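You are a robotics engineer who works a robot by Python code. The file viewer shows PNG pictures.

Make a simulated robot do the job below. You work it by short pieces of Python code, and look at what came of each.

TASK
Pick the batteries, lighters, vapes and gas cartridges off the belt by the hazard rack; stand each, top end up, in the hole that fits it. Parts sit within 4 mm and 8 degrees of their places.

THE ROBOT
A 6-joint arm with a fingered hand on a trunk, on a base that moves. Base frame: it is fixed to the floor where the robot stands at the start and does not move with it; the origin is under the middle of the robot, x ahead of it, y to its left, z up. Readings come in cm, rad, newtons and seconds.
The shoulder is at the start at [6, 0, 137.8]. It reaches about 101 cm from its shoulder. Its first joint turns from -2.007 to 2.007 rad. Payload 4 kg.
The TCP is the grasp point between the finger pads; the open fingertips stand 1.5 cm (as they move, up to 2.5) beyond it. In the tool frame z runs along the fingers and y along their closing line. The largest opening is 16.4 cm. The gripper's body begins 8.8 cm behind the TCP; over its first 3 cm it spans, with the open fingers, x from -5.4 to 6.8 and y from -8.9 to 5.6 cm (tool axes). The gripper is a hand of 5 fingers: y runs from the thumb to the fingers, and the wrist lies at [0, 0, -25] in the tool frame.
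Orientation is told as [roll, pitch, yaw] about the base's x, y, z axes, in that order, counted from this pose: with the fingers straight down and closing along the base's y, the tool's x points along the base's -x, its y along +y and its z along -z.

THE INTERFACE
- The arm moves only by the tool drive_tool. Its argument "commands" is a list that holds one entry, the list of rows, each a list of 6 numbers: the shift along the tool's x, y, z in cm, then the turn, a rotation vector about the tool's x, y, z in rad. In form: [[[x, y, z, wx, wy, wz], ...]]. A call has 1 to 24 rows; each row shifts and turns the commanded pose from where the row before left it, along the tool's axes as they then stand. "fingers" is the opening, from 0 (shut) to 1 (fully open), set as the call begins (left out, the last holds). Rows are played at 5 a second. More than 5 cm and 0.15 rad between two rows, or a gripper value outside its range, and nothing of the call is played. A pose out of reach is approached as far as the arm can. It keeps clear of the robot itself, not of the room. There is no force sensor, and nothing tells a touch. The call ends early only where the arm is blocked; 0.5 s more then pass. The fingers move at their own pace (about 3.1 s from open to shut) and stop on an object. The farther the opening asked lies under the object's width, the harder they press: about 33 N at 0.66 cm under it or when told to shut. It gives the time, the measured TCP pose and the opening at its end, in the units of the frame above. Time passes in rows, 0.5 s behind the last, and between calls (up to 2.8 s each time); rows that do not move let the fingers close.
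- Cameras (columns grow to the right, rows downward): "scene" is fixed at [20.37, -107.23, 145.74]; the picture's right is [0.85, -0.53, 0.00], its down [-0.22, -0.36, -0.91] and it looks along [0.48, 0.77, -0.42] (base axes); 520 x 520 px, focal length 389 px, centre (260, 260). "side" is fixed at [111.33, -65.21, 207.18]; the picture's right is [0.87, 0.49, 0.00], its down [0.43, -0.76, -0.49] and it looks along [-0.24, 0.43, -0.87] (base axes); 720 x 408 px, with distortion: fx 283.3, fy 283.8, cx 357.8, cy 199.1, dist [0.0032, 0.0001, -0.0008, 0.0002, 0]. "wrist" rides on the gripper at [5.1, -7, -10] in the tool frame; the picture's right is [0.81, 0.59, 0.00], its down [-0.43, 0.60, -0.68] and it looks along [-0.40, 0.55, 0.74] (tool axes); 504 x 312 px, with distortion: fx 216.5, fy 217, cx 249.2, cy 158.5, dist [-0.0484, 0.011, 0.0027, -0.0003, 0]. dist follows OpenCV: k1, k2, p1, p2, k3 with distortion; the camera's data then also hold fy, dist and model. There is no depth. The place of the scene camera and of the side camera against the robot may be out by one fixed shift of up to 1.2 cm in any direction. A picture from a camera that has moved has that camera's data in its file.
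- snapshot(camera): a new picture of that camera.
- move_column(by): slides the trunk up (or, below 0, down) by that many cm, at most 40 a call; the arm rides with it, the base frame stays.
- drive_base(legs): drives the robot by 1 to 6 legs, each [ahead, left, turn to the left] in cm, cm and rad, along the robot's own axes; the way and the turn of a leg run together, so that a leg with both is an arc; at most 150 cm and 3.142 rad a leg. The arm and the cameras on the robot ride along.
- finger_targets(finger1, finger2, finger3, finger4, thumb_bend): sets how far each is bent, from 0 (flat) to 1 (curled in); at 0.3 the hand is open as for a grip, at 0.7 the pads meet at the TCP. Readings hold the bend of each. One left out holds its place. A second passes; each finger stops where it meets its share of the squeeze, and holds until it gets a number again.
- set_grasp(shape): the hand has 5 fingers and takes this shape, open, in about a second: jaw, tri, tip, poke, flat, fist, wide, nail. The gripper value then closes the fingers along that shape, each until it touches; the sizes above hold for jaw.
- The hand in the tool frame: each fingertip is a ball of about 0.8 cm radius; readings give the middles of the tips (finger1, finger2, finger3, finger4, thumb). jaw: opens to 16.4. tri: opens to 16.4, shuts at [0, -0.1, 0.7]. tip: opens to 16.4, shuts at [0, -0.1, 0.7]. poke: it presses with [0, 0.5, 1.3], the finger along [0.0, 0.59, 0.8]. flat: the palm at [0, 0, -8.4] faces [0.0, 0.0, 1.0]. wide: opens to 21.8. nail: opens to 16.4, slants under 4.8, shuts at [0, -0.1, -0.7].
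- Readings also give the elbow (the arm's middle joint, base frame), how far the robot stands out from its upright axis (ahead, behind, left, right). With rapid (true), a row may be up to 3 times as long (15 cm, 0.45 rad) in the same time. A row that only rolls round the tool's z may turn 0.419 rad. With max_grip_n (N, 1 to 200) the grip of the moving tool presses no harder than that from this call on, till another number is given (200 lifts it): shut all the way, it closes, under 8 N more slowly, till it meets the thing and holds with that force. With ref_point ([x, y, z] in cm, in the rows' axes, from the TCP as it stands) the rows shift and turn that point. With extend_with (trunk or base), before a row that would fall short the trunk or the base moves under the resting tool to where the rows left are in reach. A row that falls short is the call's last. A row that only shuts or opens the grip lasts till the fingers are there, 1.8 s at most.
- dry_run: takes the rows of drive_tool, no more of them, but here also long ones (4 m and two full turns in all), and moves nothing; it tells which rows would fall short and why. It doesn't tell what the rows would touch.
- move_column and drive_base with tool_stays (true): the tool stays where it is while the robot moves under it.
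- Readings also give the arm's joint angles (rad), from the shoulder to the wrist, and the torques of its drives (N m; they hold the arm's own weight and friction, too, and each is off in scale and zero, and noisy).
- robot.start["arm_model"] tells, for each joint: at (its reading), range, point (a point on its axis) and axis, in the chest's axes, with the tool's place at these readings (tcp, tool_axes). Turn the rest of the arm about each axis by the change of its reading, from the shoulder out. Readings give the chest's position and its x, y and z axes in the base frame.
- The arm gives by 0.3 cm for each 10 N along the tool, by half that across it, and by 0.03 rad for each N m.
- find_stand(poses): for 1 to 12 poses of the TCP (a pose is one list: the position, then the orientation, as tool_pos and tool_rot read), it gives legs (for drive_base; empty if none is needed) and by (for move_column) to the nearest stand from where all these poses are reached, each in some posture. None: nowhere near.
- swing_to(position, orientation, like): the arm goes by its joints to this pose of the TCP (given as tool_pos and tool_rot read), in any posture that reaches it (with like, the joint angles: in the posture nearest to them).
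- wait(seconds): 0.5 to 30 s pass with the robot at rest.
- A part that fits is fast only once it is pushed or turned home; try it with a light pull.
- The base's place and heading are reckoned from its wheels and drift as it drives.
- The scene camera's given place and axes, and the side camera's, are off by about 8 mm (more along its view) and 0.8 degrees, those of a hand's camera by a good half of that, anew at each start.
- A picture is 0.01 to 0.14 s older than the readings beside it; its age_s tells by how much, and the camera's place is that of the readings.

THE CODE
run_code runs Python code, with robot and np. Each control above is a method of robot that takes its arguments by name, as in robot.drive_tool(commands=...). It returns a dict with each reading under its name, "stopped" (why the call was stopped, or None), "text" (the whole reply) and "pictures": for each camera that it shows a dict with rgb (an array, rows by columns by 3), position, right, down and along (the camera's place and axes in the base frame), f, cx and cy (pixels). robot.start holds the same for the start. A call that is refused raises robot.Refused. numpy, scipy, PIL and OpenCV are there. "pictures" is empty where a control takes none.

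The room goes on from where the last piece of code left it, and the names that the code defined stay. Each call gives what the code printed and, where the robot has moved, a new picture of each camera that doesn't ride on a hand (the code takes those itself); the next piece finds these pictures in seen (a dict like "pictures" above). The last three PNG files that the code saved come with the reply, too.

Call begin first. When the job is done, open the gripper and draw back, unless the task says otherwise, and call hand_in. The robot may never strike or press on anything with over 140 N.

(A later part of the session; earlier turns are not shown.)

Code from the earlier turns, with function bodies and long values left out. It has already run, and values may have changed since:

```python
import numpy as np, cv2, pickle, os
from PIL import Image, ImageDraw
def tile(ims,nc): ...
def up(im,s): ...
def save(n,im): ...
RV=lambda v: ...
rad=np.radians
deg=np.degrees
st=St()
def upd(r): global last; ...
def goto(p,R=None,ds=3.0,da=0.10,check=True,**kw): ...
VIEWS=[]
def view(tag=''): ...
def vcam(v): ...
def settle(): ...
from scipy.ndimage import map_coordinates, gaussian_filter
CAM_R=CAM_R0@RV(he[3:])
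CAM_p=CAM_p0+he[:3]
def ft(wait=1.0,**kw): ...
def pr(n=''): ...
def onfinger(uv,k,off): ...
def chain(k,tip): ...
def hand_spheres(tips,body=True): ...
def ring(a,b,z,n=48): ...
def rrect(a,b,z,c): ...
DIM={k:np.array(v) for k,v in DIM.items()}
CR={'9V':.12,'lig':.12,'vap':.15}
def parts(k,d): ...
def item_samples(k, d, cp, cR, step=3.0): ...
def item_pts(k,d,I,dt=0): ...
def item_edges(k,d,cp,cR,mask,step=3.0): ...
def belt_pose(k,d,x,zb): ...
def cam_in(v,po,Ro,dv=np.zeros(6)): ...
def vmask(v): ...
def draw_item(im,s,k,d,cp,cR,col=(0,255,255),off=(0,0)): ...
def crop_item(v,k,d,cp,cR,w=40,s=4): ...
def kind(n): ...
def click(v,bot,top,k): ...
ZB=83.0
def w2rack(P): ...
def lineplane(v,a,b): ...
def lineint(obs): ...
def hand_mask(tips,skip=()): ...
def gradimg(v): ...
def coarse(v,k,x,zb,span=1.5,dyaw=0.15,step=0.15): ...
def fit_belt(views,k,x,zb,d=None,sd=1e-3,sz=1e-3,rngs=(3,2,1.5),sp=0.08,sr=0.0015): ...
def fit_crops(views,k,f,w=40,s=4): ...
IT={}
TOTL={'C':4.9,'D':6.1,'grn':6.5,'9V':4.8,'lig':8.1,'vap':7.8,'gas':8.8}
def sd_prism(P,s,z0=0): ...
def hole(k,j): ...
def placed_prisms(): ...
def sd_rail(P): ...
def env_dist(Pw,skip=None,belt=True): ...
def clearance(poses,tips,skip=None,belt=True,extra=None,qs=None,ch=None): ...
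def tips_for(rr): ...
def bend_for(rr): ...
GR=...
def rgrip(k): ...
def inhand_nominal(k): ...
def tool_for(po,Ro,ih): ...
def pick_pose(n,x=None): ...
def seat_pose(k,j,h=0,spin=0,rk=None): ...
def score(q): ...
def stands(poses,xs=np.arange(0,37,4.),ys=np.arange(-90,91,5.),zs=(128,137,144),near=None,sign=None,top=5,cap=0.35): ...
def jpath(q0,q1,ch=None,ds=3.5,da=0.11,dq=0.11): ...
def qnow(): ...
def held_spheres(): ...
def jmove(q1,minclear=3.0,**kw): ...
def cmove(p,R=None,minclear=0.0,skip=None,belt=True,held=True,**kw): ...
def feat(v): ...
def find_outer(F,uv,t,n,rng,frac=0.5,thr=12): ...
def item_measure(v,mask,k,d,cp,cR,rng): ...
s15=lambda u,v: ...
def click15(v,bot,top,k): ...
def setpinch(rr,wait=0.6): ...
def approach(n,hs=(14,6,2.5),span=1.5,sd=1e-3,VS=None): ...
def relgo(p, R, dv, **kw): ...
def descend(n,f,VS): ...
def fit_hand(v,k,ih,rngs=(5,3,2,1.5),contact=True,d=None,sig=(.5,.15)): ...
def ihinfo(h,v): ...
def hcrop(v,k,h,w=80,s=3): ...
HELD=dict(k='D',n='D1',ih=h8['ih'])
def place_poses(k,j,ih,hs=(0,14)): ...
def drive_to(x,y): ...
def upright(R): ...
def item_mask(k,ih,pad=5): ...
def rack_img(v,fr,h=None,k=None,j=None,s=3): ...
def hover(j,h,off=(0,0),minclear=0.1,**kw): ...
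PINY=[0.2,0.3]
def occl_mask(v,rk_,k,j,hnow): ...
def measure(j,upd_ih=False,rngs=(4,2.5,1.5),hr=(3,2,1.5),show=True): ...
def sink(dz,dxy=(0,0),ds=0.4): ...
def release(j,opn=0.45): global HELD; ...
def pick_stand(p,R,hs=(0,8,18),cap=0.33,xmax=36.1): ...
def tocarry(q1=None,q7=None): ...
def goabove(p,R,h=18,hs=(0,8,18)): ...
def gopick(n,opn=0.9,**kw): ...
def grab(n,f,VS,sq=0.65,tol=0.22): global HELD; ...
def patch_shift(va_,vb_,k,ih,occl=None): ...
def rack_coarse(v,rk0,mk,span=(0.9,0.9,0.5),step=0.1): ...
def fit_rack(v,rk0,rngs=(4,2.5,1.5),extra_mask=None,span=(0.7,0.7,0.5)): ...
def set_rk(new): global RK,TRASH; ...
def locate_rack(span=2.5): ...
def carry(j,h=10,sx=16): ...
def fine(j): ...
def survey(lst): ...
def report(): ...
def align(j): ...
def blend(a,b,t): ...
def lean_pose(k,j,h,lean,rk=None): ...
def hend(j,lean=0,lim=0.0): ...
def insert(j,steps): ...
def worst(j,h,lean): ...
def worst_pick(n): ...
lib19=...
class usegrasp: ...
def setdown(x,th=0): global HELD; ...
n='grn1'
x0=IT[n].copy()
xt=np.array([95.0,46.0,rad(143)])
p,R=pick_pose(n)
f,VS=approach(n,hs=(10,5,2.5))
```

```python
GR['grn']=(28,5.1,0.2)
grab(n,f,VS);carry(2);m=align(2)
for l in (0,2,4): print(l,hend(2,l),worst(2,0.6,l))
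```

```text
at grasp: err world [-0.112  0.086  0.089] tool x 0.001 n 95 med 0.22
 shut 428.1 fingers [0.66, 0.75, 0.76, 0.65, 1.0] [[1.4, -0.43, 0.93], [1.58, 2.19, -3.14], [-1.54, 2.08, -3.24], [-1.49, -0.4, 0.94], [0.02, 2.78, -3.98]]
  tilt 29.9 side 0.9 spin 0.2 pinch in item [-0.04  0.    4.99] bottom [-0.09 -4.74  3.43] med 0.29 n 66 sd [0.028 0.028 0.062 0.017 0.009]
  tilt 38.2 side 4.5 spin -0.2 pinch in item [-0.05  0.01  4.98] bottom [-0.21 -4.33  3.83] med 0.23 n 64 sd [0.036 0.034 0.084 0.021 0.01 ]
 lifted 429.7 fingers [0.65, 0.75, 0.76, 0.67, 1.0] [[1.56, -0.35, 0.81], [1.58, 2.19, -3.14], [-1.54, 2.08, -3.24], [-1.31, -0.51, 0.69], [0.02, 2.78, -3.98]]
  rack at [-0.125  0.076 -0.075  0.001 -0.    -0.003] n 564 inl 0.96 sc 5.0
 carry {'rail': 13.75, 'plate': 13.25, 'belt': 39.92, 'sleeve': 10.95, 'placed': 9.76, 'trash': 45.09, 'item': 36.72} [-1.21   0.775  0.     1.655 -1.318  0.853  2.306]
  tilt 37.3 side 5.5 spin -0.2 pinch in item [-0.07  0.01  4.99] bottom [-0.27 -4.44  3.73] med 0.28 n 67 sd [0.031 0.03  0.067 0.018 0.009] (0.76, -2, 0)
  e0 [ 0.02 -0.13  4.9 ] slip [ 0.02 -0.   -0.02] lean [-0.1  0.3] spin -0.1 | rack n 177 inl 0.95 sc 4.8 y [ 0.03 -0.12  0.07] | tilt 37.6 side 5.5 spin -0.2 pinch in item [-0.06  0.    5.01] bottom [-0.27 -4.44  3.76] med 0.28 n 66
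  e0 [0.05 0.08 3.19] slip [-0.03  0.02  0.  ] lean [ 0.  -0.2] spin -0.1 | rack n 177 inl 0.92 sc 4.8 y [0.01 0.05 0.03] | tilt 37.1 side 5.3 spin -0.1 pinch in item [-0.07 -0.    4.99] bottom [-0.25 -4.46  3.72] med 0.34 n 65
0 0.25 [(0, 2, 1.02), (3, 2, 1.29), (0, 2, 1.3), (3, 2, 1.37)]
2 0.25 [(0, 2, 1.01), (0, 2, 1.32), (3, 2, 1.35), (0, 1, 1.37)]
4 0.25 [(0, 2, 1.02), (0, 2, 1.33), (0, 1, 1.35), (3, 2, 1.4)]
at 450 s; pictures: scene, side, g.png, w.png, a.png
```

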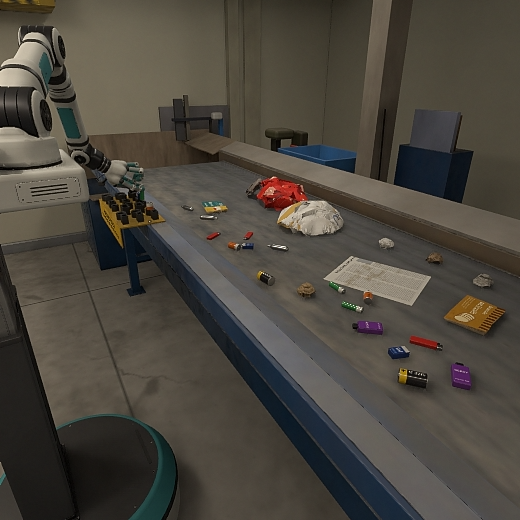

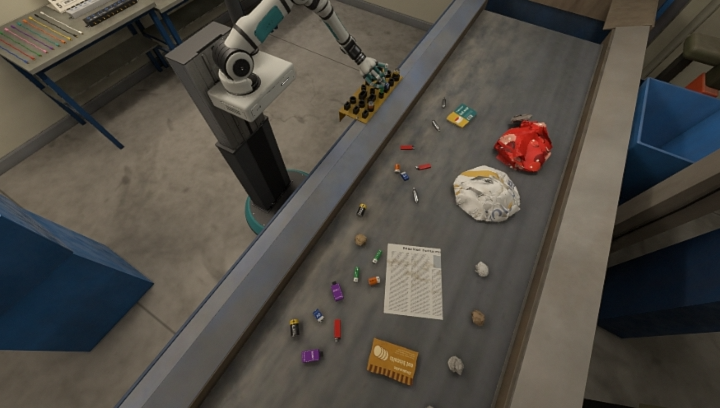

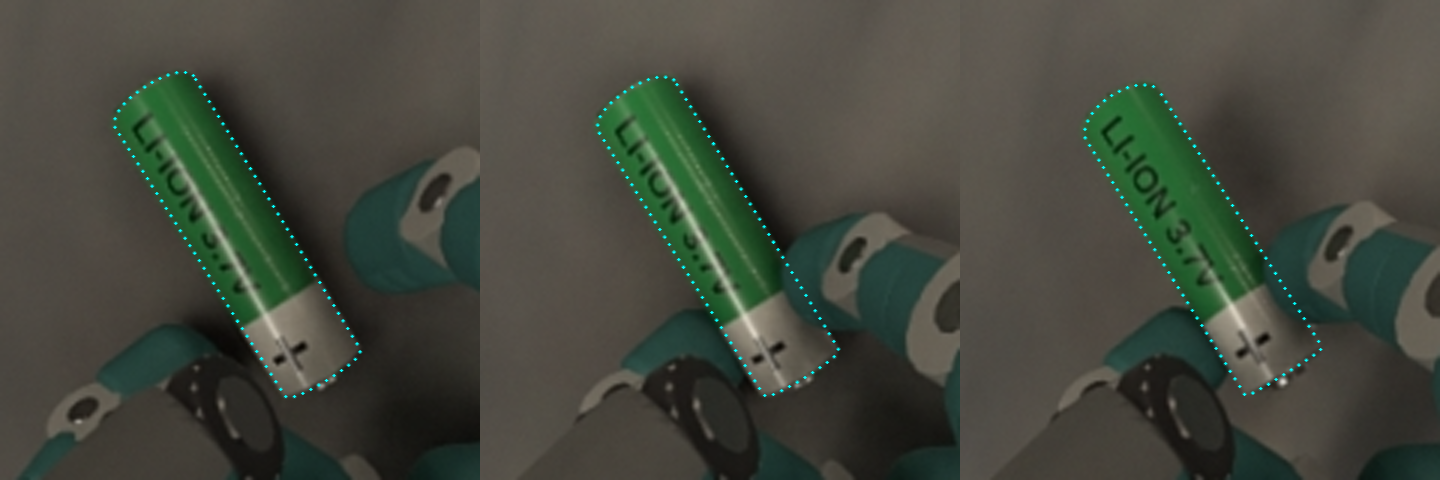

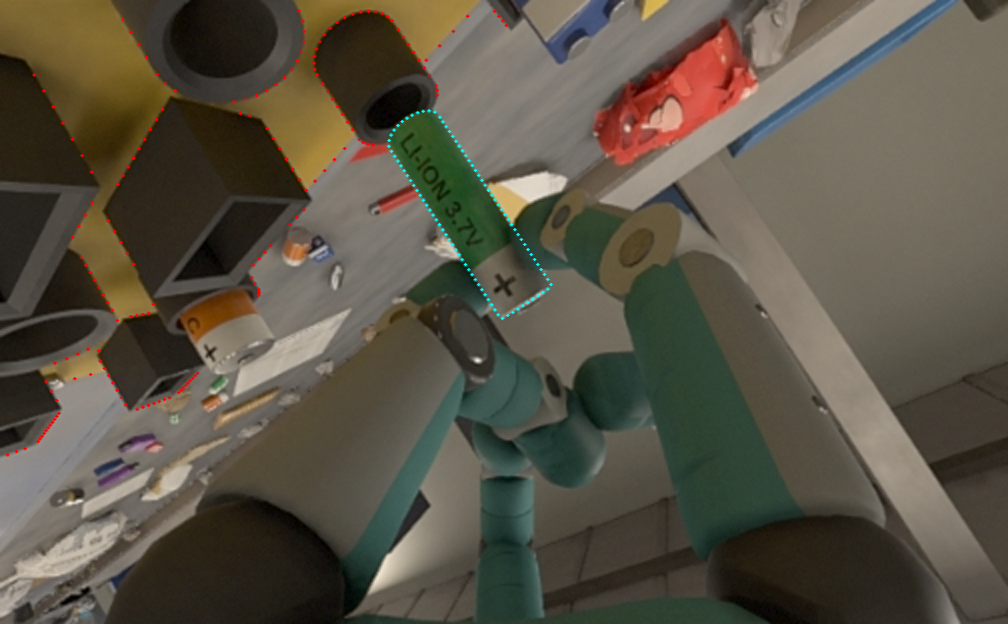

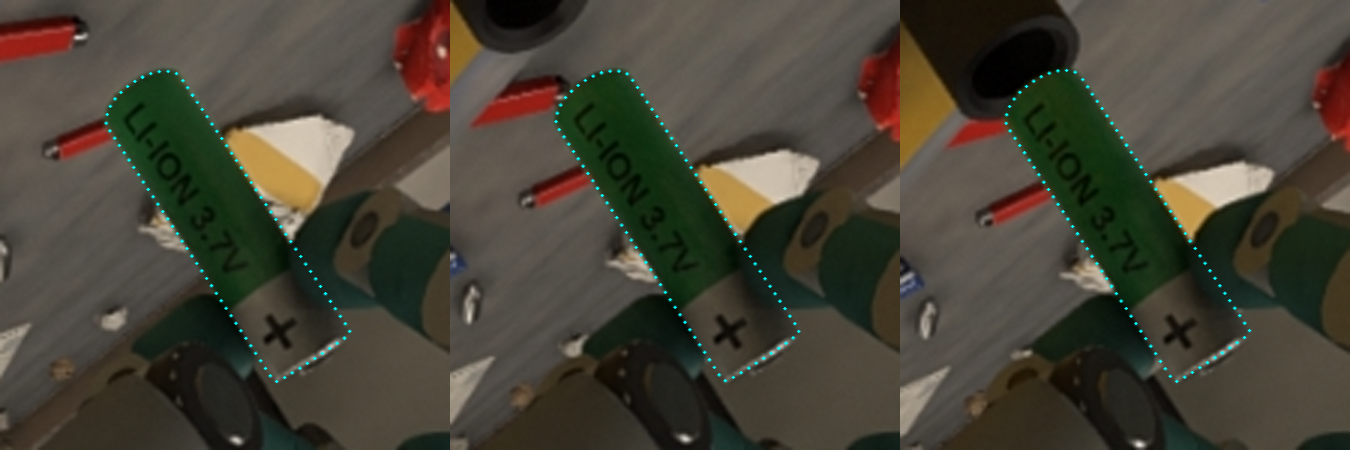

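```python
ok=insert(2,[(1.7,0),(0.35,0)]);pr()
```

```text
e0 [-0.07 -0.02  1.68] slip [ 0.35 -0.13 -0.  ] lean [-4.2  1.5] spin -0.2 | rack n 157 inl 0.95 sc 4.9 y [-0.15 -0.1  -0.04] | tilt 41.4 side 7.0 spin -0.6 pinch in item [-0.07  0.01  5.01] bottom [-0.39 -4.22  4.02] med 0.20 n 40
  h 1.7 0 patch (0.95, 0, 0) tq -23.69 1.16
  e0 [-0.    0.01  0.27] slip [ 0.22 -0.04  0.01] lean [-2.2  0.1] spin 0.4 | rack n 145 inl 0.93 sc 4.9 y [ 0.04 -0.01  0.01] | tilt 39.8 side 5.7 spin -0.4 pinch in item [-0.04  0.01  4.99] bottom [-0.31 -4.3   3.9 ] med 0.25 n 25
  h 0.35 0 patch (0.97, 0, 0) tq -23.99 1.14
 453.4 fingers [0.65, 0.75, 0.76, 0.67, 1.0] [[1.6, -0.47, 0.74], [1.58, 2.19, -3.14], [-1.54, 2.08, -3.24], [-1.31, -0.51, 0.69], [0.02, 2.78, -3.98]]
at 453 s; pictures: scene, side, i.png
```

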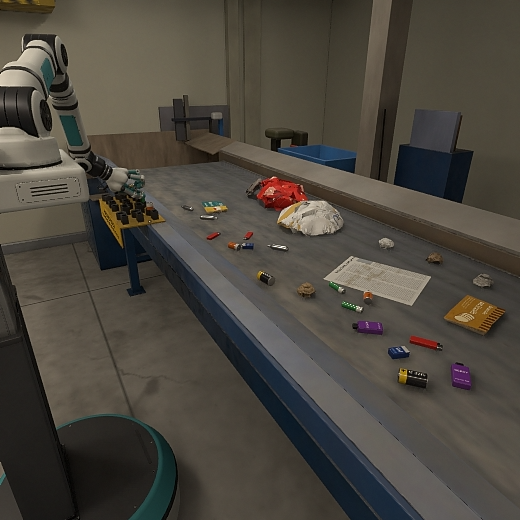

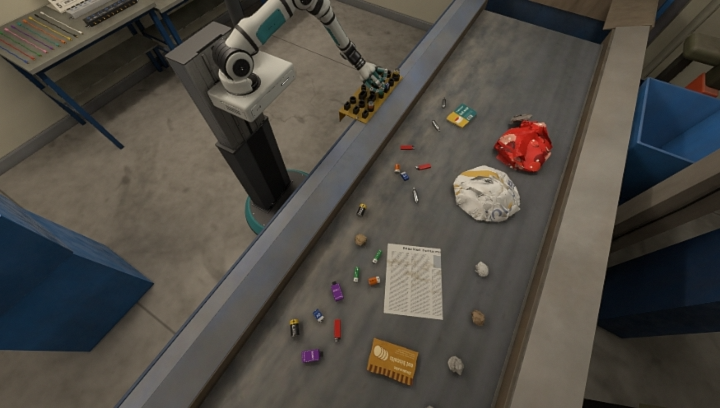

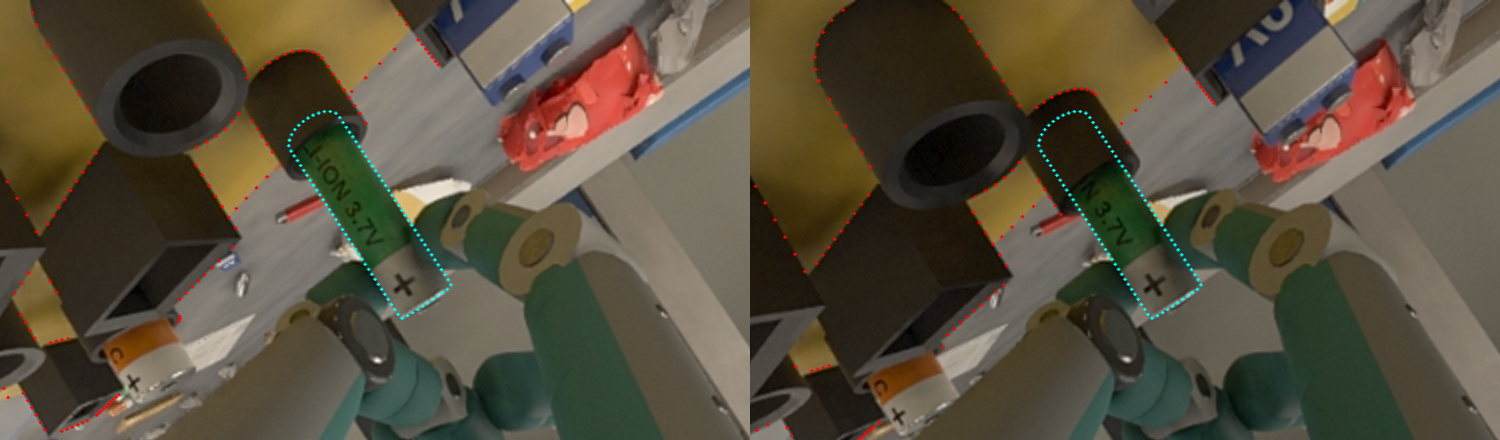

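```python
release(2)
GR['lig']=(25,5.6,0.42)
f,VS=gopick('lig1',sd=0.04);print(worst_pick('lig1'))
save('w.png',tile([up(VS[-1]['rgb'],1.5)],1));Image.open('r.png').save('r.png')
```

```text
open 454.9 fingers [0.63, 0.75, 0.76, 0.63, 1.0] [[2.1, -0.68, 0.61], [1.58, 2.19, -3.14], [-1.54, 2.08, -3.24], [-2.2, -0.7, 0.5], [0.02, 2.78, -3.98]]
lig1 {'rail': 8.81, 'plate': 17.47, 'belt': 0.24, 'trash': 15.76, 'item': 5.99}
 stand [ 36.    16.   137.86   0.  ] 0.34 [-0.447  1.495  0.     0.995 -0.022  1.088 -0.031]
 h 14 x [87.088 36.617] 28.3 zb 82.96 d [1.148 0.544 6.651] med 0.07 [52] dv [0.    0.    0.013]
 h 6 x [87.048 36.526] 28.3 zb 82.91 d [1.151 0.542 6.625] med 0.12 [51, 65] dv [0.031 0.061 0.009]
 h 2.5 x [87.084 36.534] 28.2 zb 82.89 d [1.152 0.54  6.615] med 0.13 [51, 66, 80] dv [-0.066 -0.026  0.02 ]
{'belt': [(0, 3, 0.22), (3, 3, 0.22)]}
at 473 s; pictures: scene, side, c.png, w.png, r.png
```

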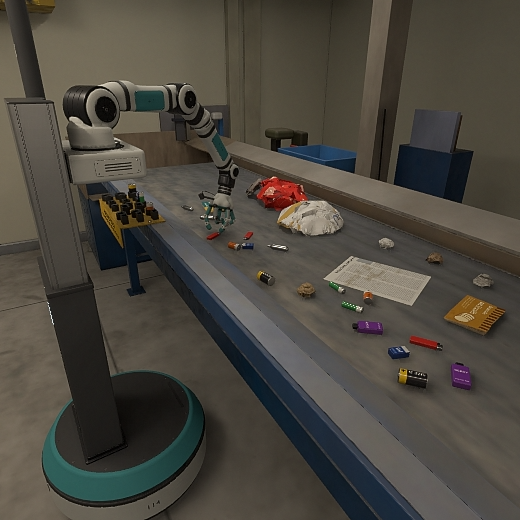

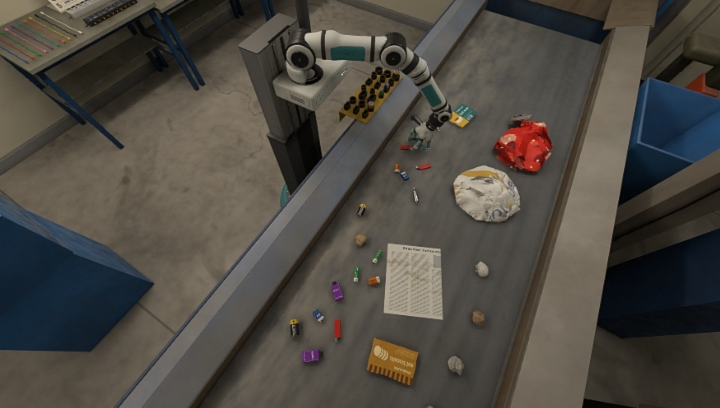

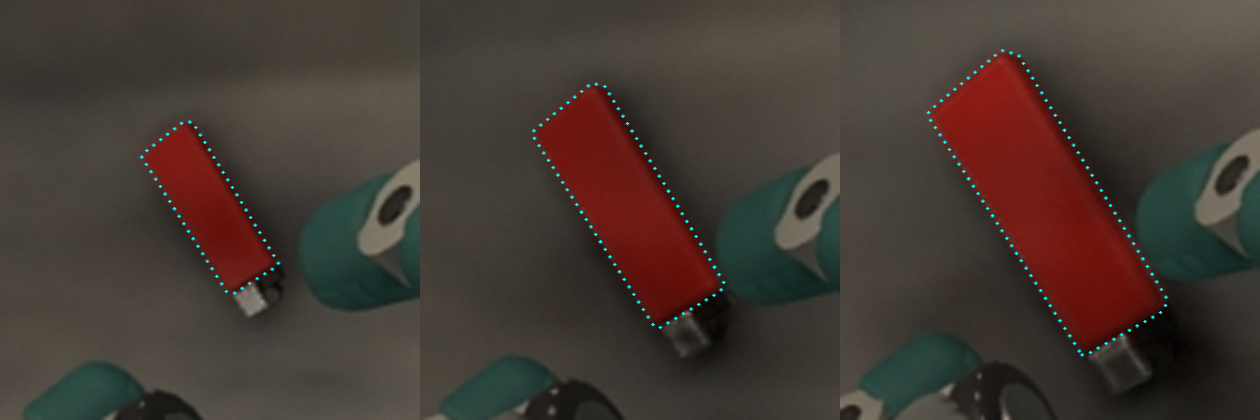

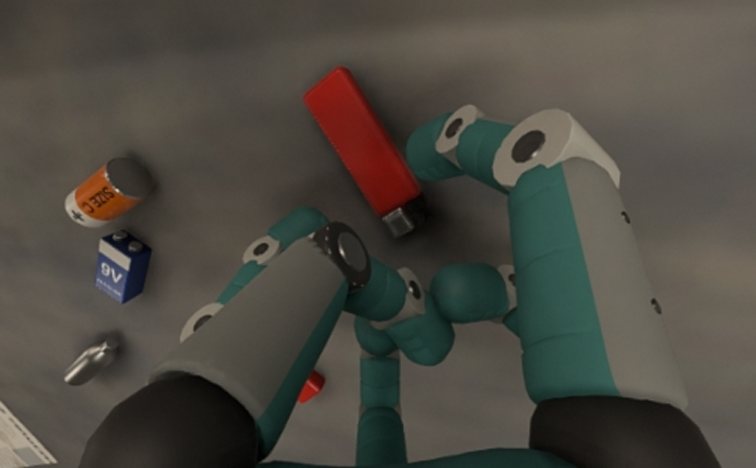

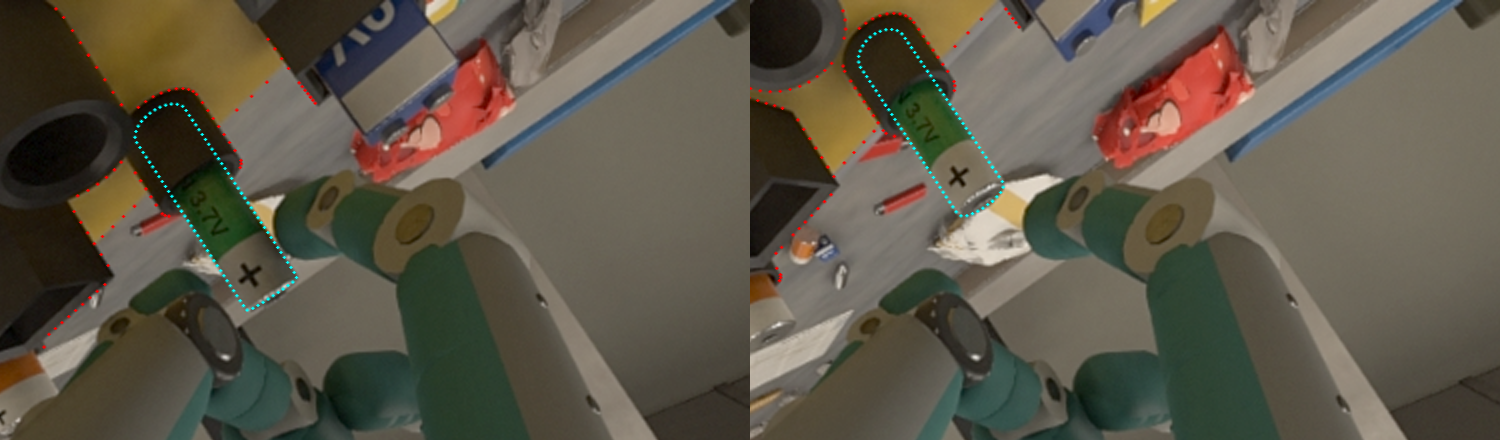

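```python
DIM['lig']=np.array([1.15,.55,6.62]);TOTL['lig']=8.0;CR['lig']=0.15
f=fit_belt(VS,'lig',f['x'],ZB,sz=0.06);print(f['zb'],f['med'])
h=grab('lig1',f,VS)
```

```text
82.95223988761302 0.137620396694279
 at grasp: err world [-0.176 -0.182 -0.007] tool x -0.077 n 106 med 0.22
 shut 476.6 fingers [0.6, 0.75, 0.76, 0.6, 1.0] [[2.49, -0.9, 1.0], [1.58, 2.19, -3.14], [-1.54, 2.08, -3.24], [-2.53, -0.92, 0.95], [0.02, 2.78, -3.98]]
  tilt 30.1 side 2.0 spin 0.1 pinch in item [0.01 0.19 5.58] bottom [-0.22 -5.64  3.94] med 0.23 n 98 sd [0.019 0.018 0.037 0.016 0.006]
  tilt 30.6 side -0.5 spin -3.2 pinch in item [-0.46  0.47  5.81] bottom [ 0.38 -5.49  4.31] med 0.48 n 35 sd [0.122 0.307 0.44  0.091 0.023]
 lifted 478.3 fingers [0.6, 0.75, 0.76, 0.58, 1.0] [[2.68, -0.6, 0.98], [1.58, 2.19, -3.14], [-1.54, 2.08, -3.24], [-2.99, -0.83, 0.96], [0.02, 2.78, -3.98]]
at 478 s; pictures: scene, side, g.png
```

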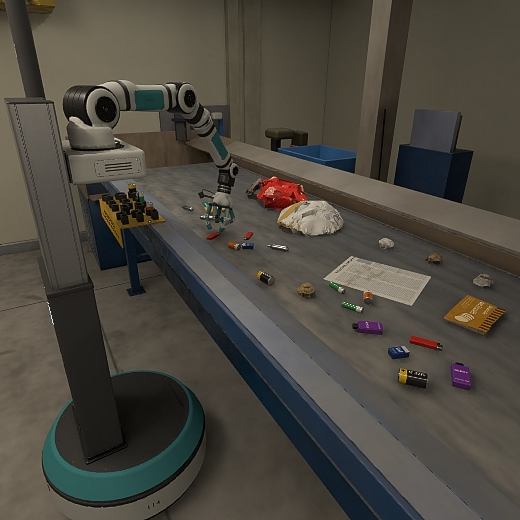

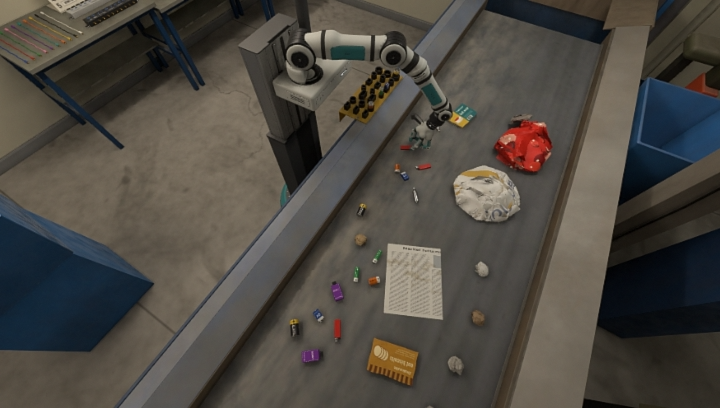

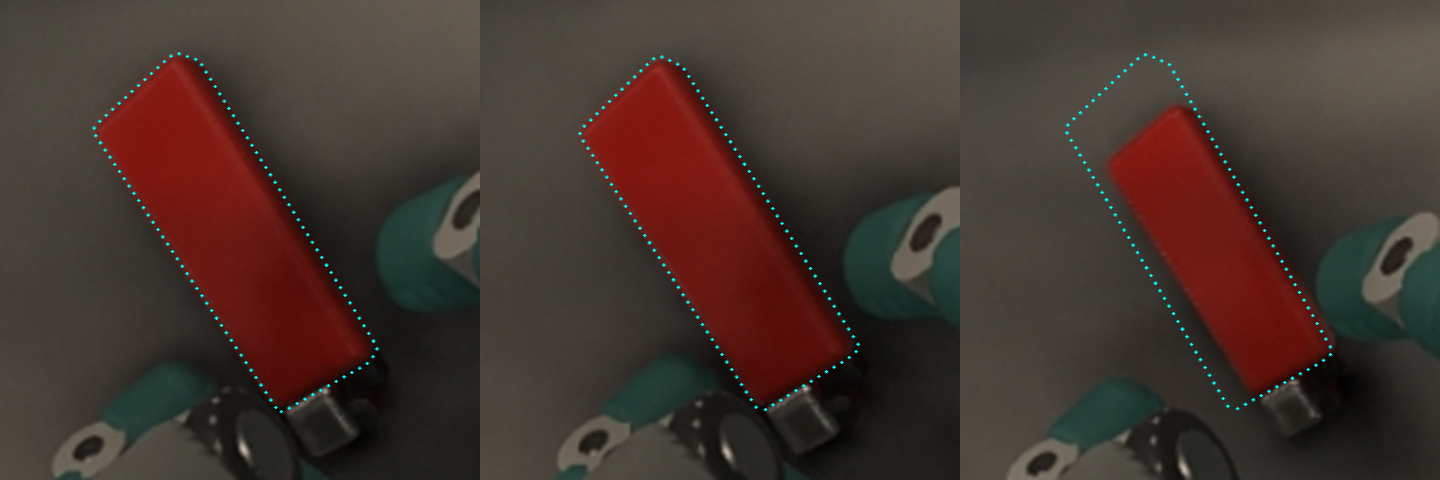

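```python
IT['lig1']=HELD['x0'];HELD=None
lib20 = r'''
def grab(n,f,VS,sq=0.65,pre=0.45):
    global HELD
    k=kind(n);p,R=tool_for(*belt_pose(k,DIM[k],f['x'],f['zb']),inhand_nominal(k))
    relgo(p+[0,0,0.7],R,f['dv'][-1],ds=1.0);settle()
    for it in range(5):
        VS.append(view(n));f=fit_belt(VS[-5:],k,f['x'],ZB,sz=0.06,rngs=(4,3,2))
        assert f['n'][-1]>20 and f['med']<0.45,f
        p,R=tool_for(*belt_pose(k,DIM[k],f['x'],f['zb']),inhand_nominal(k));e=p-st.p-f['dv'][-1][:3];ex=st.R[:,0]@e
        print('  err',e.round(2),'x',ex.round(2),'zb',f['zb'].round(2))
        if it==0: setpinch(rgrip(k)+pre,wait=0)
        elif abs(ex)<0.18 and abs(e[2])<0.09 and np.abs(e).max()<0.3: break
        goto(st.p+e,ds=0.5);settle()
    v0=VS[-1];dv=f['dv'][-1];po,Ro=belt_pose(k,DIM[k],f['x'],f['zb']);Rt=RV(dv[3:])@v0['R'];ih=(Rt.T@(po-v0['p']-dv[:3]),Rt.T@Ro)
    for it in range(3):
        setpinch(rgrip(k)-sq,wait=0.8);half=(st.tips[0,0]-st.tips[3,0])/2-DIM[k][0];print('  shut',round(half,2),st.bend,st.tips[0],st.tips[3])
        if half<0.68: break
        goto(st.p+[0,0,0.1]);settle();ih=(ih[0]-st.R.T@[0,0,0.1],ih[1])
    v1=view(n);save('g.png',up(v1['rgb'],2));assert 0.3<half<0.68,'pinch not on the item'
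    PINY[:]=[((v1['tips'][0]+v1['tips'][3])/2-ih[0])@ih[1][:,1],0.12]
    h1=fit_hand(v1,k,ih);print(' ',ihinfo(h1,v1).split(' sd')[0])
    goto(st.p+[0,0,3],ds=0.8);settle();v2=view(n);h2=fit_hand(v2,k,h1['ih'],rngs=(8,5,3,2,1.5));print(' ',ihinfo(h2,v2).split(' sd')[0],st.tips[0],st.tips[3])
    HELD=dict(k=k,n=n,ih=h2['ih'],v=v2,x0=IT.pop(n))
    save('g.png',tile([crop_item(v0,k,DIM[k],ih[1].T@(CAM_p-ih[0]),ih[1].T@CAM_R,80,3),hcrop(v1,k,h1),hcrop(v2,k,h2)],3))
    assert h2['med']<0.42 and h2['n']>0.6*h1['n'],'not lifted?'
    return h2
'''
exec(lib20)
setpinch(rgrip('lig')+0.9);GR['lig']=(25,5.6,0.5)
f,VS=approach('lig1',hs=(2.5,),VS=VS[:3])
h=grab('lig1',f,VS,pre=0.3)
```

```text
h 2.5 x [87.13  36.543] 28.1 zb 82.9 d [1.15 0.55 6.62] med 0.16 [51, 65, 80, 79] dv [-0.106  0.001 -0.004]
  err [-0.01  0.05 -0.63] x 0.05 zb 82.94
  err [ 0.   -0.13 -0.06] x -0.11 zb 82.94
  shut 0.61 [0.64, 0.75, 0.76, 0.64, 1.0] [ 1.85 -0.52  0.91] [-1.67 -0.41  0.96]
  tilt 29.9 side 2.1 spin 0.2 pinch in item [0.02 0.21 5.73] bottom [-0.14 -5.33  3.97] med 0.29 n 78
  tilt 32.3 side 8.7 spin -0.3 pinch in item [-0.09  0.22  5.71] bottom [-0.72 -4.9   4.06] med 0.15 n 75 [ 1.83 -0.4   0.9 ] [-1.72 -0.07  0.8 ]
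at 488 s; pictures: scene, side, c.png, w.png, g.png
```

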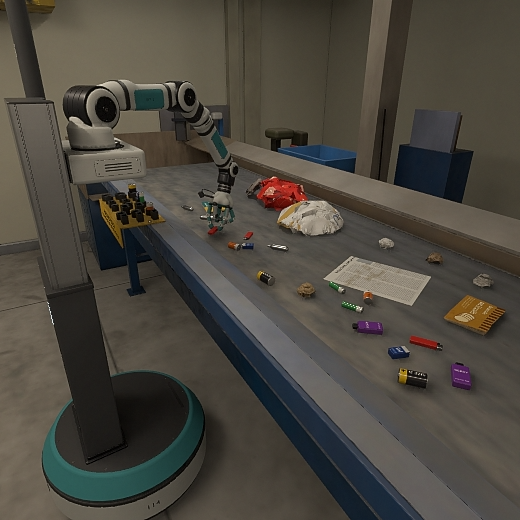

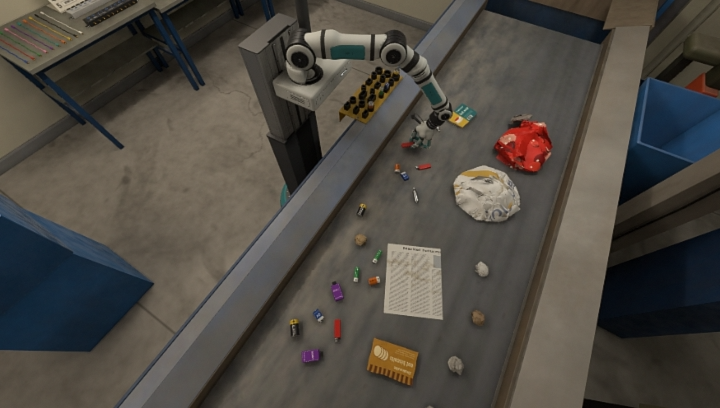

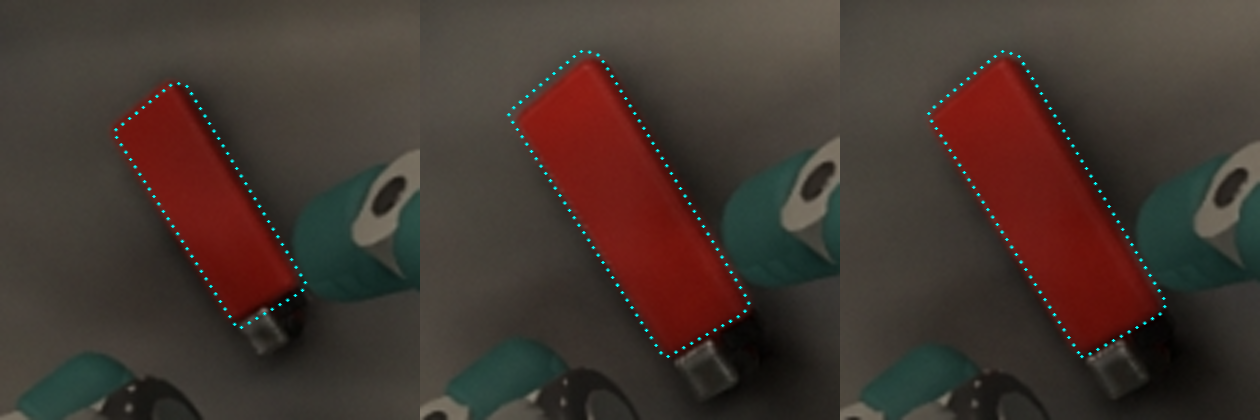

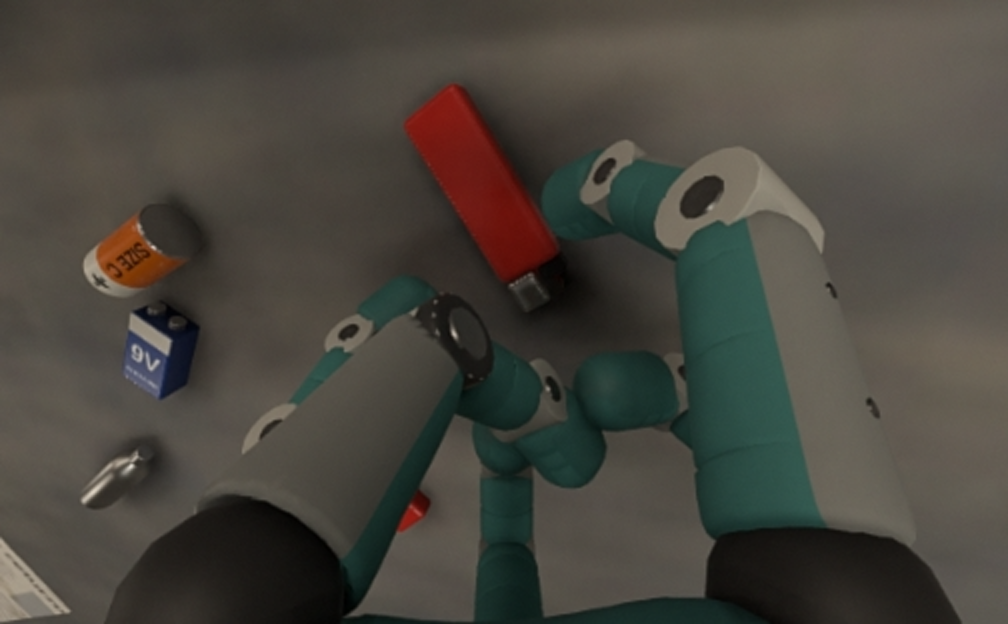

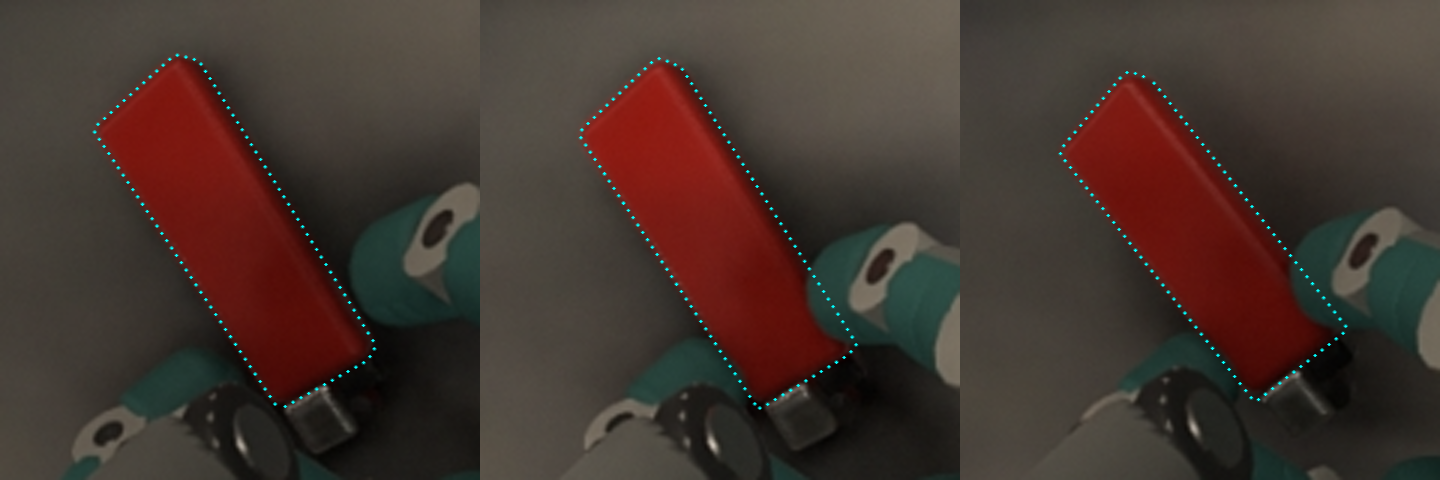

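```python
upd(robot.wait(seconds=4));v=view();h=fit_hand(v,'lig',HELD['ih']);print(ihinfo(h,v),patch_shift(HELD['v'],v,'lig',HELD['ih']));pr()
lib21 = r'''
_parts0=parts
def parts(k,d):
    if k not in ('lig','vap'): return _parts0(k,d)
    a,b,L=d;c=CR[k];e=CE[k];ts=np.linspace(0,np.pi/2,4)
    rr=lambda i,z:rrect(a-i,b-i,z,max(c-i,0.01))
    body=np.vstack([rr(e*(1-np.sin(t)),e*(1-np.cos(t))) for t in ts]+[rr(e*(1-np.cos(t)),L-e+e*np.sin(t)) for t in ts])
    ex={'lig':(1.1,.52,1.3),'vap':(0.95,.5,1.25)}[k]
    return [body,np.vstack([rrect(ex[0],ex[1],L,.05),rrect(ex[0],ex[1],L+ex[2],.05)])]
CE={'lig':0.15,'vap':0.25}
'''
exec(lib21)
VL=VS[3:6];VL0=VS[:3]
for c,e in [(.05,.03),(.1,.1),(.15,.15),(.25,.25),(.25,.1),(.35,.15)]:
    CR['lig']=c;CE['lig']=e;f=fit_belt(VL,'lig',HELD['x0'],ZB,sd=0.1,sz=0.03)
    hs=[fit_hand(VL[-1],'lig',inhand_nominal('lig'),contact=False,d=f['d'])]
    print(c,e,f['d'],f['zb'].round(2),f['med'].round(3),[ihinfo(hh,VL[-1])[:30] for hh in hs])
CR['lig']=.15;CE['lig']=.15;f=fit_belt(VL,'lig',HELD['x0'],ZB,sd=0.1,sz=0.03)
save('c.png',fit_crops(VL[-1:],'lig',f,75,8)[0])
```

```text
tilt 32.8 side 8.8 spin -0.9 pinch in item [-0.08  0.2   5.72] bottom [-0.73 -4.89  4.09] med 0.19 n 75 sd [0.021 0.02  0.041 0.017 0.008] (1.0, 0, 0)
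 492.2 fingers [0.64, 0.75, 0.76, 0.65, 1.0] [[1.83, -0.4, 0.9], [1.58, 2.19, -3.14], [-1.54, 2.08, -3.24], [-1.72, -0.07, 0.8], [0.02, 2.78, -3.98]]
0.05 0.03 [1.099 0.628 6.471] 83.0 0.128 ['tilt 27.5 side 1.0 spin 0.3 pi']
0.1 0.1 [1.115 0.625 6.507] 83.0 0.117 ['tilt 27.5 side 1.0 spin 0.2 pi']
0.15 0.15 [1.131 0.625 6.532] 83.0 0.117 ['tilt 27.8 side 1.1 spin 0.3 pi']
0.25 0.25 [1.16  0.625 6.578] 83.0 0.121 ['tilt 27.7 side 1.1 spin 0.7 pi']
0.25 0.1 [1.139 0.674 6.457] 83.0 0.127 ['tilt 27.6 side 1.0 spin -0.2 p']
0.35 0.15 [1.166 0.681 6.477] 83.0 0.129 ['tilt 28.4 side 1.4 spin 0.8 pi']
at 492 s; pictures: scene, side, c.png
```

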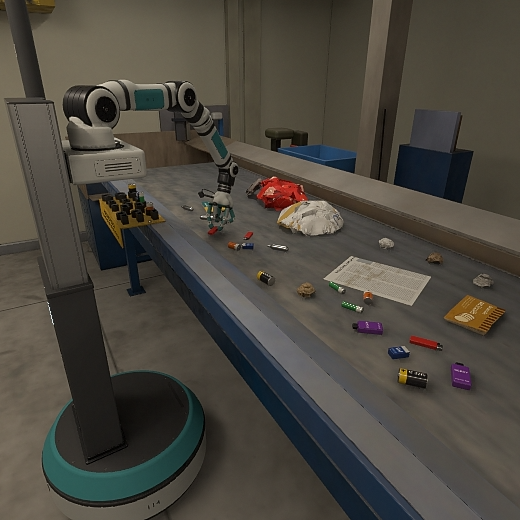

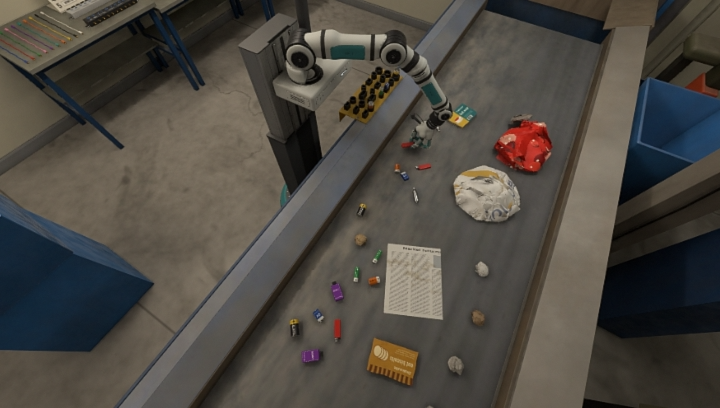

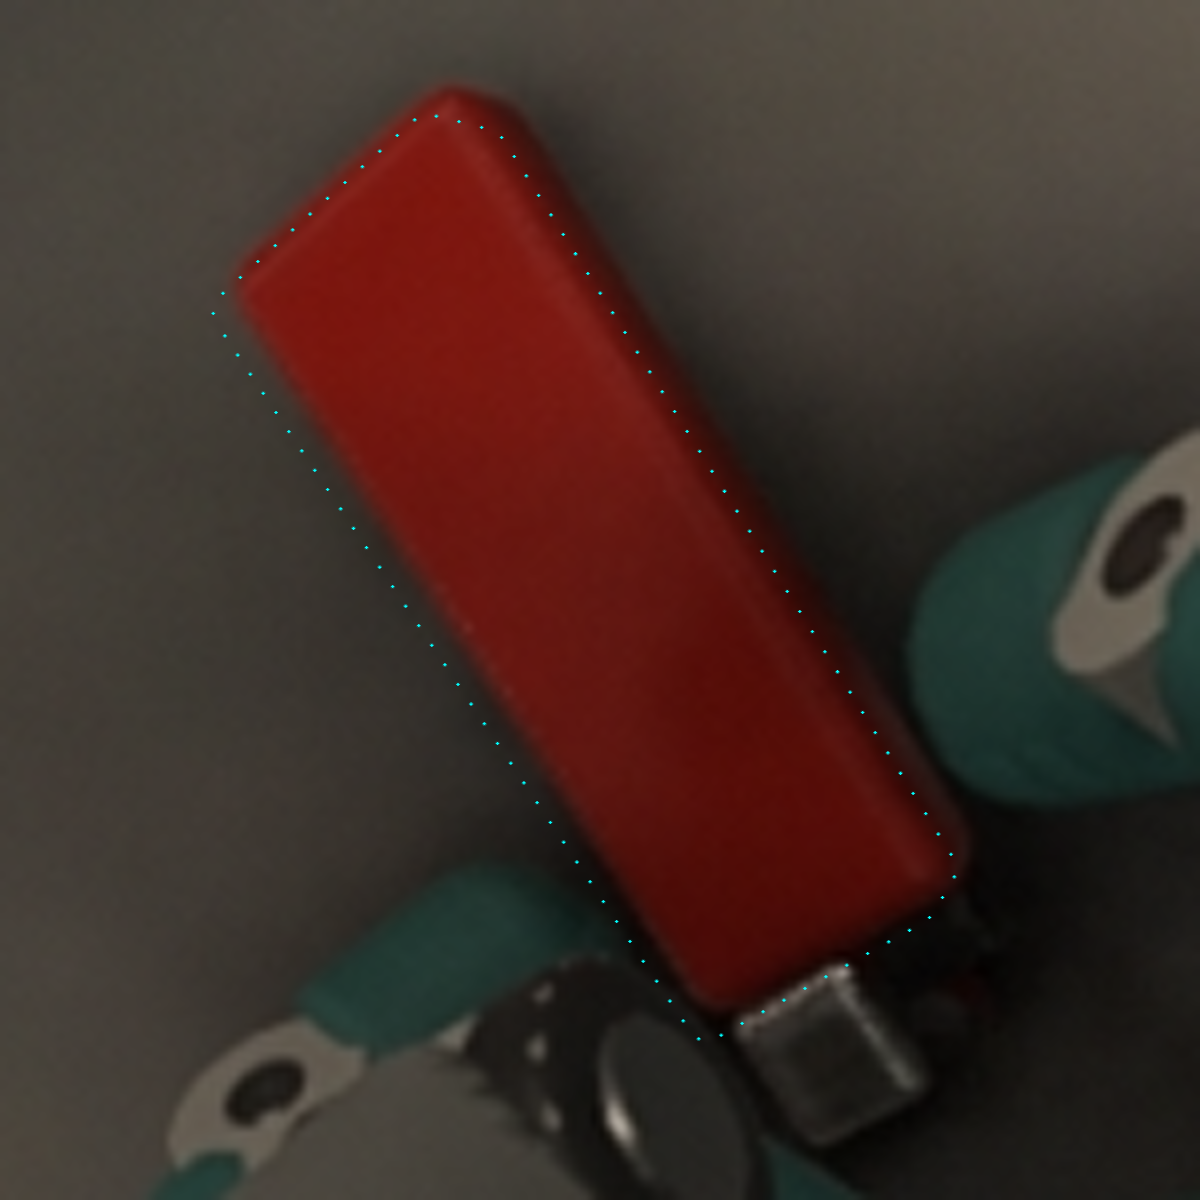

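```python
GAM=[0.5]
def feat(v):
    key='feat%.2f'%GAM[0]
    if key not in v:
        g_=GAM[0];f=80*(v['rgb'].astype(np.float32)/80)**g_/g_;L=f@np.array([.35,.5,.15],np.float32)
        v[key]=np.stack([L*1.5,(f[...,0]-f[...,1])*1.5,(f[...,2]-f[...,1])*1.5],-1)*0.9
    return v[key]
tags={}
for vv in VIEWS: tags.setdefault(vv['tag'],[]).append(vv['i'])
print({a:b for a,b in tags.items() if a not in('rack','place','rel','hover','belt','')})
CR['lig']=.15;CE['lig']=.15
def testset(k,idx,th):
    vs=[VIEWS[i] for i in idx];v=vs[-1]
    with usegrasp(k,(th,)+GR[k][1:]): ih=inhand_nominal(k)
    ih=fit_hand(v,k,ih,rngs=(8,5,3,2),contact=False)['ih'];c=v['p']+v['R']@(ih[0]+ih[1][:,2]*DIM[k][2]/2);a=v['R']@ih[1][:,2]
    x=np.r_[c[:2],np.arctan2(a[1],a[0])];f=fit_belt(vs,k,x,ZB,sd=0.1,sz=0.02,rngs=(4,3,2,1.5))
    dv=f['dv'][-1];po,Ro=belt_pose(k,f['d'],f['x'],f['zb']);Rt=RV(dv[3:])@v['R'];ih=(Rt.T@(po-v['p']-dv[:3]),Rt.T@Ro)
    h=fit_hand(v,k,ih,contact=False,d=f['d'],rngs=(2,1.5));tl=lambda R:deg(np.arctan2(-R[2,2],R[1,2]))
    print('  ',k,f['d'],'med',f['med'].round(3),'tilt err',(tl(h['ih'][1])-tl(ih[1])).round(1),'bottom err',((h['ih'][0]-ih[0])@ih[1]).round(2))
for g_ in (0.5,1.0,1.5,2.2):
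    GAM[0]=g_;print(g_)
    testset('D',tags['D1'][:4],32);testset('C',tags['C2'][:5],32);testset('9V',tags['9V2'][1:5],30);testset('grn',tags['grn1'][-6:-2],28);testset('lig',[vv['i'] for vv in VL],25)
```

```text
{'C1': [29, 30], 'D1': [33, 34, 35, 36], 'C2': [48, 49, 50, 51, 52, 53, 54], '9V2': [66, 67, 68, 69, 70, 71, 72], 'grn1': [81, 82, 83, 84, 85, 86, 87, 88, 89, 90, 91, 92, 93, 94], 'lig1': [103, 104, 105, 106, 107, 108, 109, 110, 111, 112, 113]}
0.5
   D [1.622 1.625 5.736] med 0.219 tilt err -0.6 bottom err [-0.    0.03 -0.01]
   C [1.319 1.295 4.639] med 0.151 tilt err 0.6 bottom err [0.01 0.02 0.01]
   9V [1.249 0.864 4.38 ] med 0.11 tilt err -0.2 bottom err [-0.    0.01 -0.  ]
   grn [0.914 0.905 6.205] med 0.141 tilt err 2.8 bottom err [-0.04 -0.1   0.01]
   lig [1.131 0.623 6.532] med 0.118 tilt err 2.9 bottom err [-0.03 -0.1  -0.01]
1.0
   D [1.633 1.625 5.722] med 0.165 tilt err -0.7 bottom err [-0.    0.02 -0.01]
   C [1.317 1.295 4.638] med 0.088 tilt err 0.2 bottom err [0.01 0.03 0.01]
   9V [1.254 0.86  4.379] med 0.094 tilt err -0.1 bottom err [0.   0.01 0.  ]
   grn [0.913 0.905 6.209] med 0.114 tilt err 2.2 bottom err [-0.04 -0.09 -0.  ]
   lig [1.123 0.618 6.511] med 0.129 tilt err 1.7 bottom err [-0.01 -0.05 -0.  ]
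1.5
   D [1.641 1.625 5.712] med 0.136 tilt err -1.1 bottom err [-0.    0.02 -0.02]
   C [1.311 1.295 4.631] med 0.087 tilt err 0.1 bottom err [0.01 0.03 0.01]
   9V [1.256 0.85  4.383] med 0.086 tilt err -0.0 bottom err [0.   0.01 0.  ]
   grn [0.911 0.905 6.213] med 0.107 tilt err 1.6 bottom err [-0.03 -0.08 -0.  ]
   lig [1.125 0.602 6.493] med 0.105 tilt err 0.6 bottom err [-0.01 -0.03 -0.01]
2.2
   D [1.648 1.625 5.71 ] med 0.102 tilt err -1.1 bottom err [ 0.    0.02 -0.02]
   C [1.303 1.295 4.622] med 0.094 tilt err 0.2 bottom err [0.01 0.02 0.01]
   9V [1.259 0.827 4.394] med 0.092 tilt err 0.4 bottom err [0.01 0.   0.  ]
   grn [0.906 0.905 6.212] med 0.109 tilt err 0.6 bottom err [-0.02 -0.05 -0.  ]
   lig [1.077 0.401 6.634] med 0.167 tilt err 1.0 bottom err [-0.03 -0.06 -0.01]
at 492 s; pictures: none, as the robot has not moved
```

```python
GAM[0]=0.5
lib22 = r'''
def featlin(v):
    if 'lin' not in v:
        f=(v['rgb'].astype(np.float32)/80)**2.2*36;L=f@np.array([.35,.5,.15],np.float32)
        v['lin']=np.stack([L*1.5,(f[...,0]-f[...,1])*1.0,(f[...,2]-f[...,1])*1.0],-1)
    return v['lin']
def refine_lin(F,uv,t,n):
    s=np.arange(-2,2.01,0.25);pr=0
    for o in(-1,0,1):
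        X=uv[:,None,:]+s[None,:,None]*n[:,None,:]+o*t[:,None,:]
        pr=pr+np.stack([map_coordinates(F[...,c],[X[...,1],X[...,0]],order=1,mode='nearest') for c in range(3)],-1)/3
    D=pr[:,6:]-pr[:,:-6];u=D[:,5];u=u/(np.linalg.norm(u,axis=1)[:,None]+1e-9);d=(D*u[:,None]).sum(2);sc=s[3:-3]
    k=np.argmax(d,1);ok=(k>0)&(k<len(sc)-1);k=np.clip(k,1,len(sc)-2);I=np.arange(len(k))
    a,b,c=d[I,k-1],d[I,k],d[I,k+1];e=sc[k]+np.clip(.5*(a-c)/np.minimum(a-2*b+c,-1e-6),-1,1)*.25
    return uv+e[:,None]*n,ok
def item_measure(v,mask,k,d,cp,cR,rng):
    I,uv,t,n=item_edges(k,d,cp,cR,mask)
    if len(I)==0: return I,uv,n
    m,ok=find_outer(feat(v),uv,t,n,rng,0.3 if k=='gas' else 0.45,thr=11)
    m,ok2=refine_lin(featlin(v),m,t,n);ok&=ok2
    return I[ok],m[ok],n[ok]
'''
exec(lib22)
testset('D',tags['D1'][:4],32);testset('C',tags['C2'][:5],32);testset('9V',tags['9V2'][1:5],30);testset('grn',tags['grn1'][-6:-2],28)
for c in (.1,.15,.2,.25):
    CR['lig']=c;CE['lig']=c;testset('lig',[vv['i'] for vv in VL],25);testset('lig',[103,104,105],25)
```

```text
D [1.636 1.625 5.71 ] med 0.179 tilt err -1.3 bottom err [ 0.01  0.03 -0.02]
   C [1.305 1.295 4.621] med 0.094 tilt err 0.3 bottom err [0.01 0.02 0.01]
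   9V [1.259 0.857 4.378] med 0.105 tilt err 0.2 bottom err [0.01 0.01 0.  ]
   grn [0.909 0.905 6.205] med 0.105 tilt err 0.6 bottom err [-0.01 -0.04  0.  ]
   lig [1.122 0.575 6.576] med 0.116 tilt err 1.1 bottom err [-0.01 -0.02 -0.  ]
   lig [1.134 0.541 6.577] med 0.105 tilt err 2.7 bottom err [-0.04 -0.12 -0.  ]
   lig [1.136 0.576 6.596] med 0.116 tilt err 1.0 bottom err [-0.01 -0.01 -0.  ]
   lig [1.144 0.547 6.588] med 0.101 tilt err 2.6 bottom err [-0.04 -0.11 -0.01]
   lig [1.149 0.585 6.61 ] med 0.118 tilt err 0.3 bottom err [0.   0.01 0.  ]
   lig [1.156 0.553 6.604] med 0.103 tilt err 1.9 bottom err [-0.03 -0.09 -0.01]
   lig [1.163 0.588 6.631] med 0.113 tilt err 0.4 bottom err [0.   0.01 0.  ]
   lig [1.174 0.554 6.619] med 0.1 tilt err 1.9 bottom err [-0.03 -0.08 -0.01]
at 492 s; pictures: none, as the robot has not moved
```

```python
CR['lig']=.2;CE['lig']=.2
DIM.update({'D':np.array([1.645,1.645,5.71]),'C':np.array([1.302,1.302,4.62]),'9V':np.array([1.258,.83,4.39]),'grn':np.array([.907,.907,6.205]),'lig':np.array([1.15,.56,6.61])})
h=fit_hand(VIEWS[-1],'lig',HELD['ih']);print(ihinfo(h,VIEWS[-1]));HELD['ih']=h['ih']
carry(2);m=align(2)
for l in (0,2,4): print(l,hend(2,l),worst(2,0.6,l))
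```

```text
tilt 29.0 side 7.3 spin -0.1 pinch in item [-0.06  0.3   5.59] bottom [-0.6  -4.95  3.8 ] med 0.15 n 69 sd [0.03  0.024 0.069 0.024 0.01 ]
  rack at [ 0.515 -0.466 -0.022 -0.001 -0.001 -0.004] n 299 inl 0.95 sc 4.9
 carry {'rail': 13.62, 'plate': 13.12, 'belt': 93.0, 'sleeve': 10.19, 'placed': 9.3, 'trash': 53.34, 'item': 36.89} [-1.244  0.805  0.     1.696 -1.497  0.977  2.545]
  tilt 28.3 side 8.4 spin -1.3 pinch in item [-0.06  0.3   5.57] bottom [-0.68 -5.    3.71] med 0.13 n 66 sd [0.032 0.023 0.074 0.023 0.01 ] (0.84, -1, 1)
  e0 [-0.05  0.06  5.62] slip [-0.02  0.01  0.  ] lean [-0.1  0.1] spin 0.9 | rack n 49 inl 0.98 sc 5.0 y [-0.04  0.13  0.06] | tilt 28.2 side 8.4 spin -2.4 pinch in item [-0.06  0.29  5.57] bottom [-0.68 -5.01  3.69] med 0.12 n 65
  e0 [ 0.02 -0.    3.88] slip [-0.06  0.02 -0.01] lean [ 0.2 -0.1] spin 1.5 | rack n 41 inl 1.0 sc 5.0 y [-0.01 -0.15 -0.02] | tilt 27.9 side 8.3 spin -3.6 pinch in item [-0.06  0.27  5.58] bottom [-0.67 -5.05  3.66] med 0.08 n 62
0 0.25 [(0, 2, 1.25), (6, 0, 1.36), (0, 2, 1.39), (3, 3, 1.53)]
2 0.25 [(0, 2, 1.23), (0, 2, 1.37), (3, 3, 1.55), (0, 2, 1.61)]
4 0.25 [(0, 2, 1.21), (0, 2, 1.35), (3, 3, 1.57), (0, 2, 1.6)]
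at 509 s; pictures: scene, side, w.png, a.png
```

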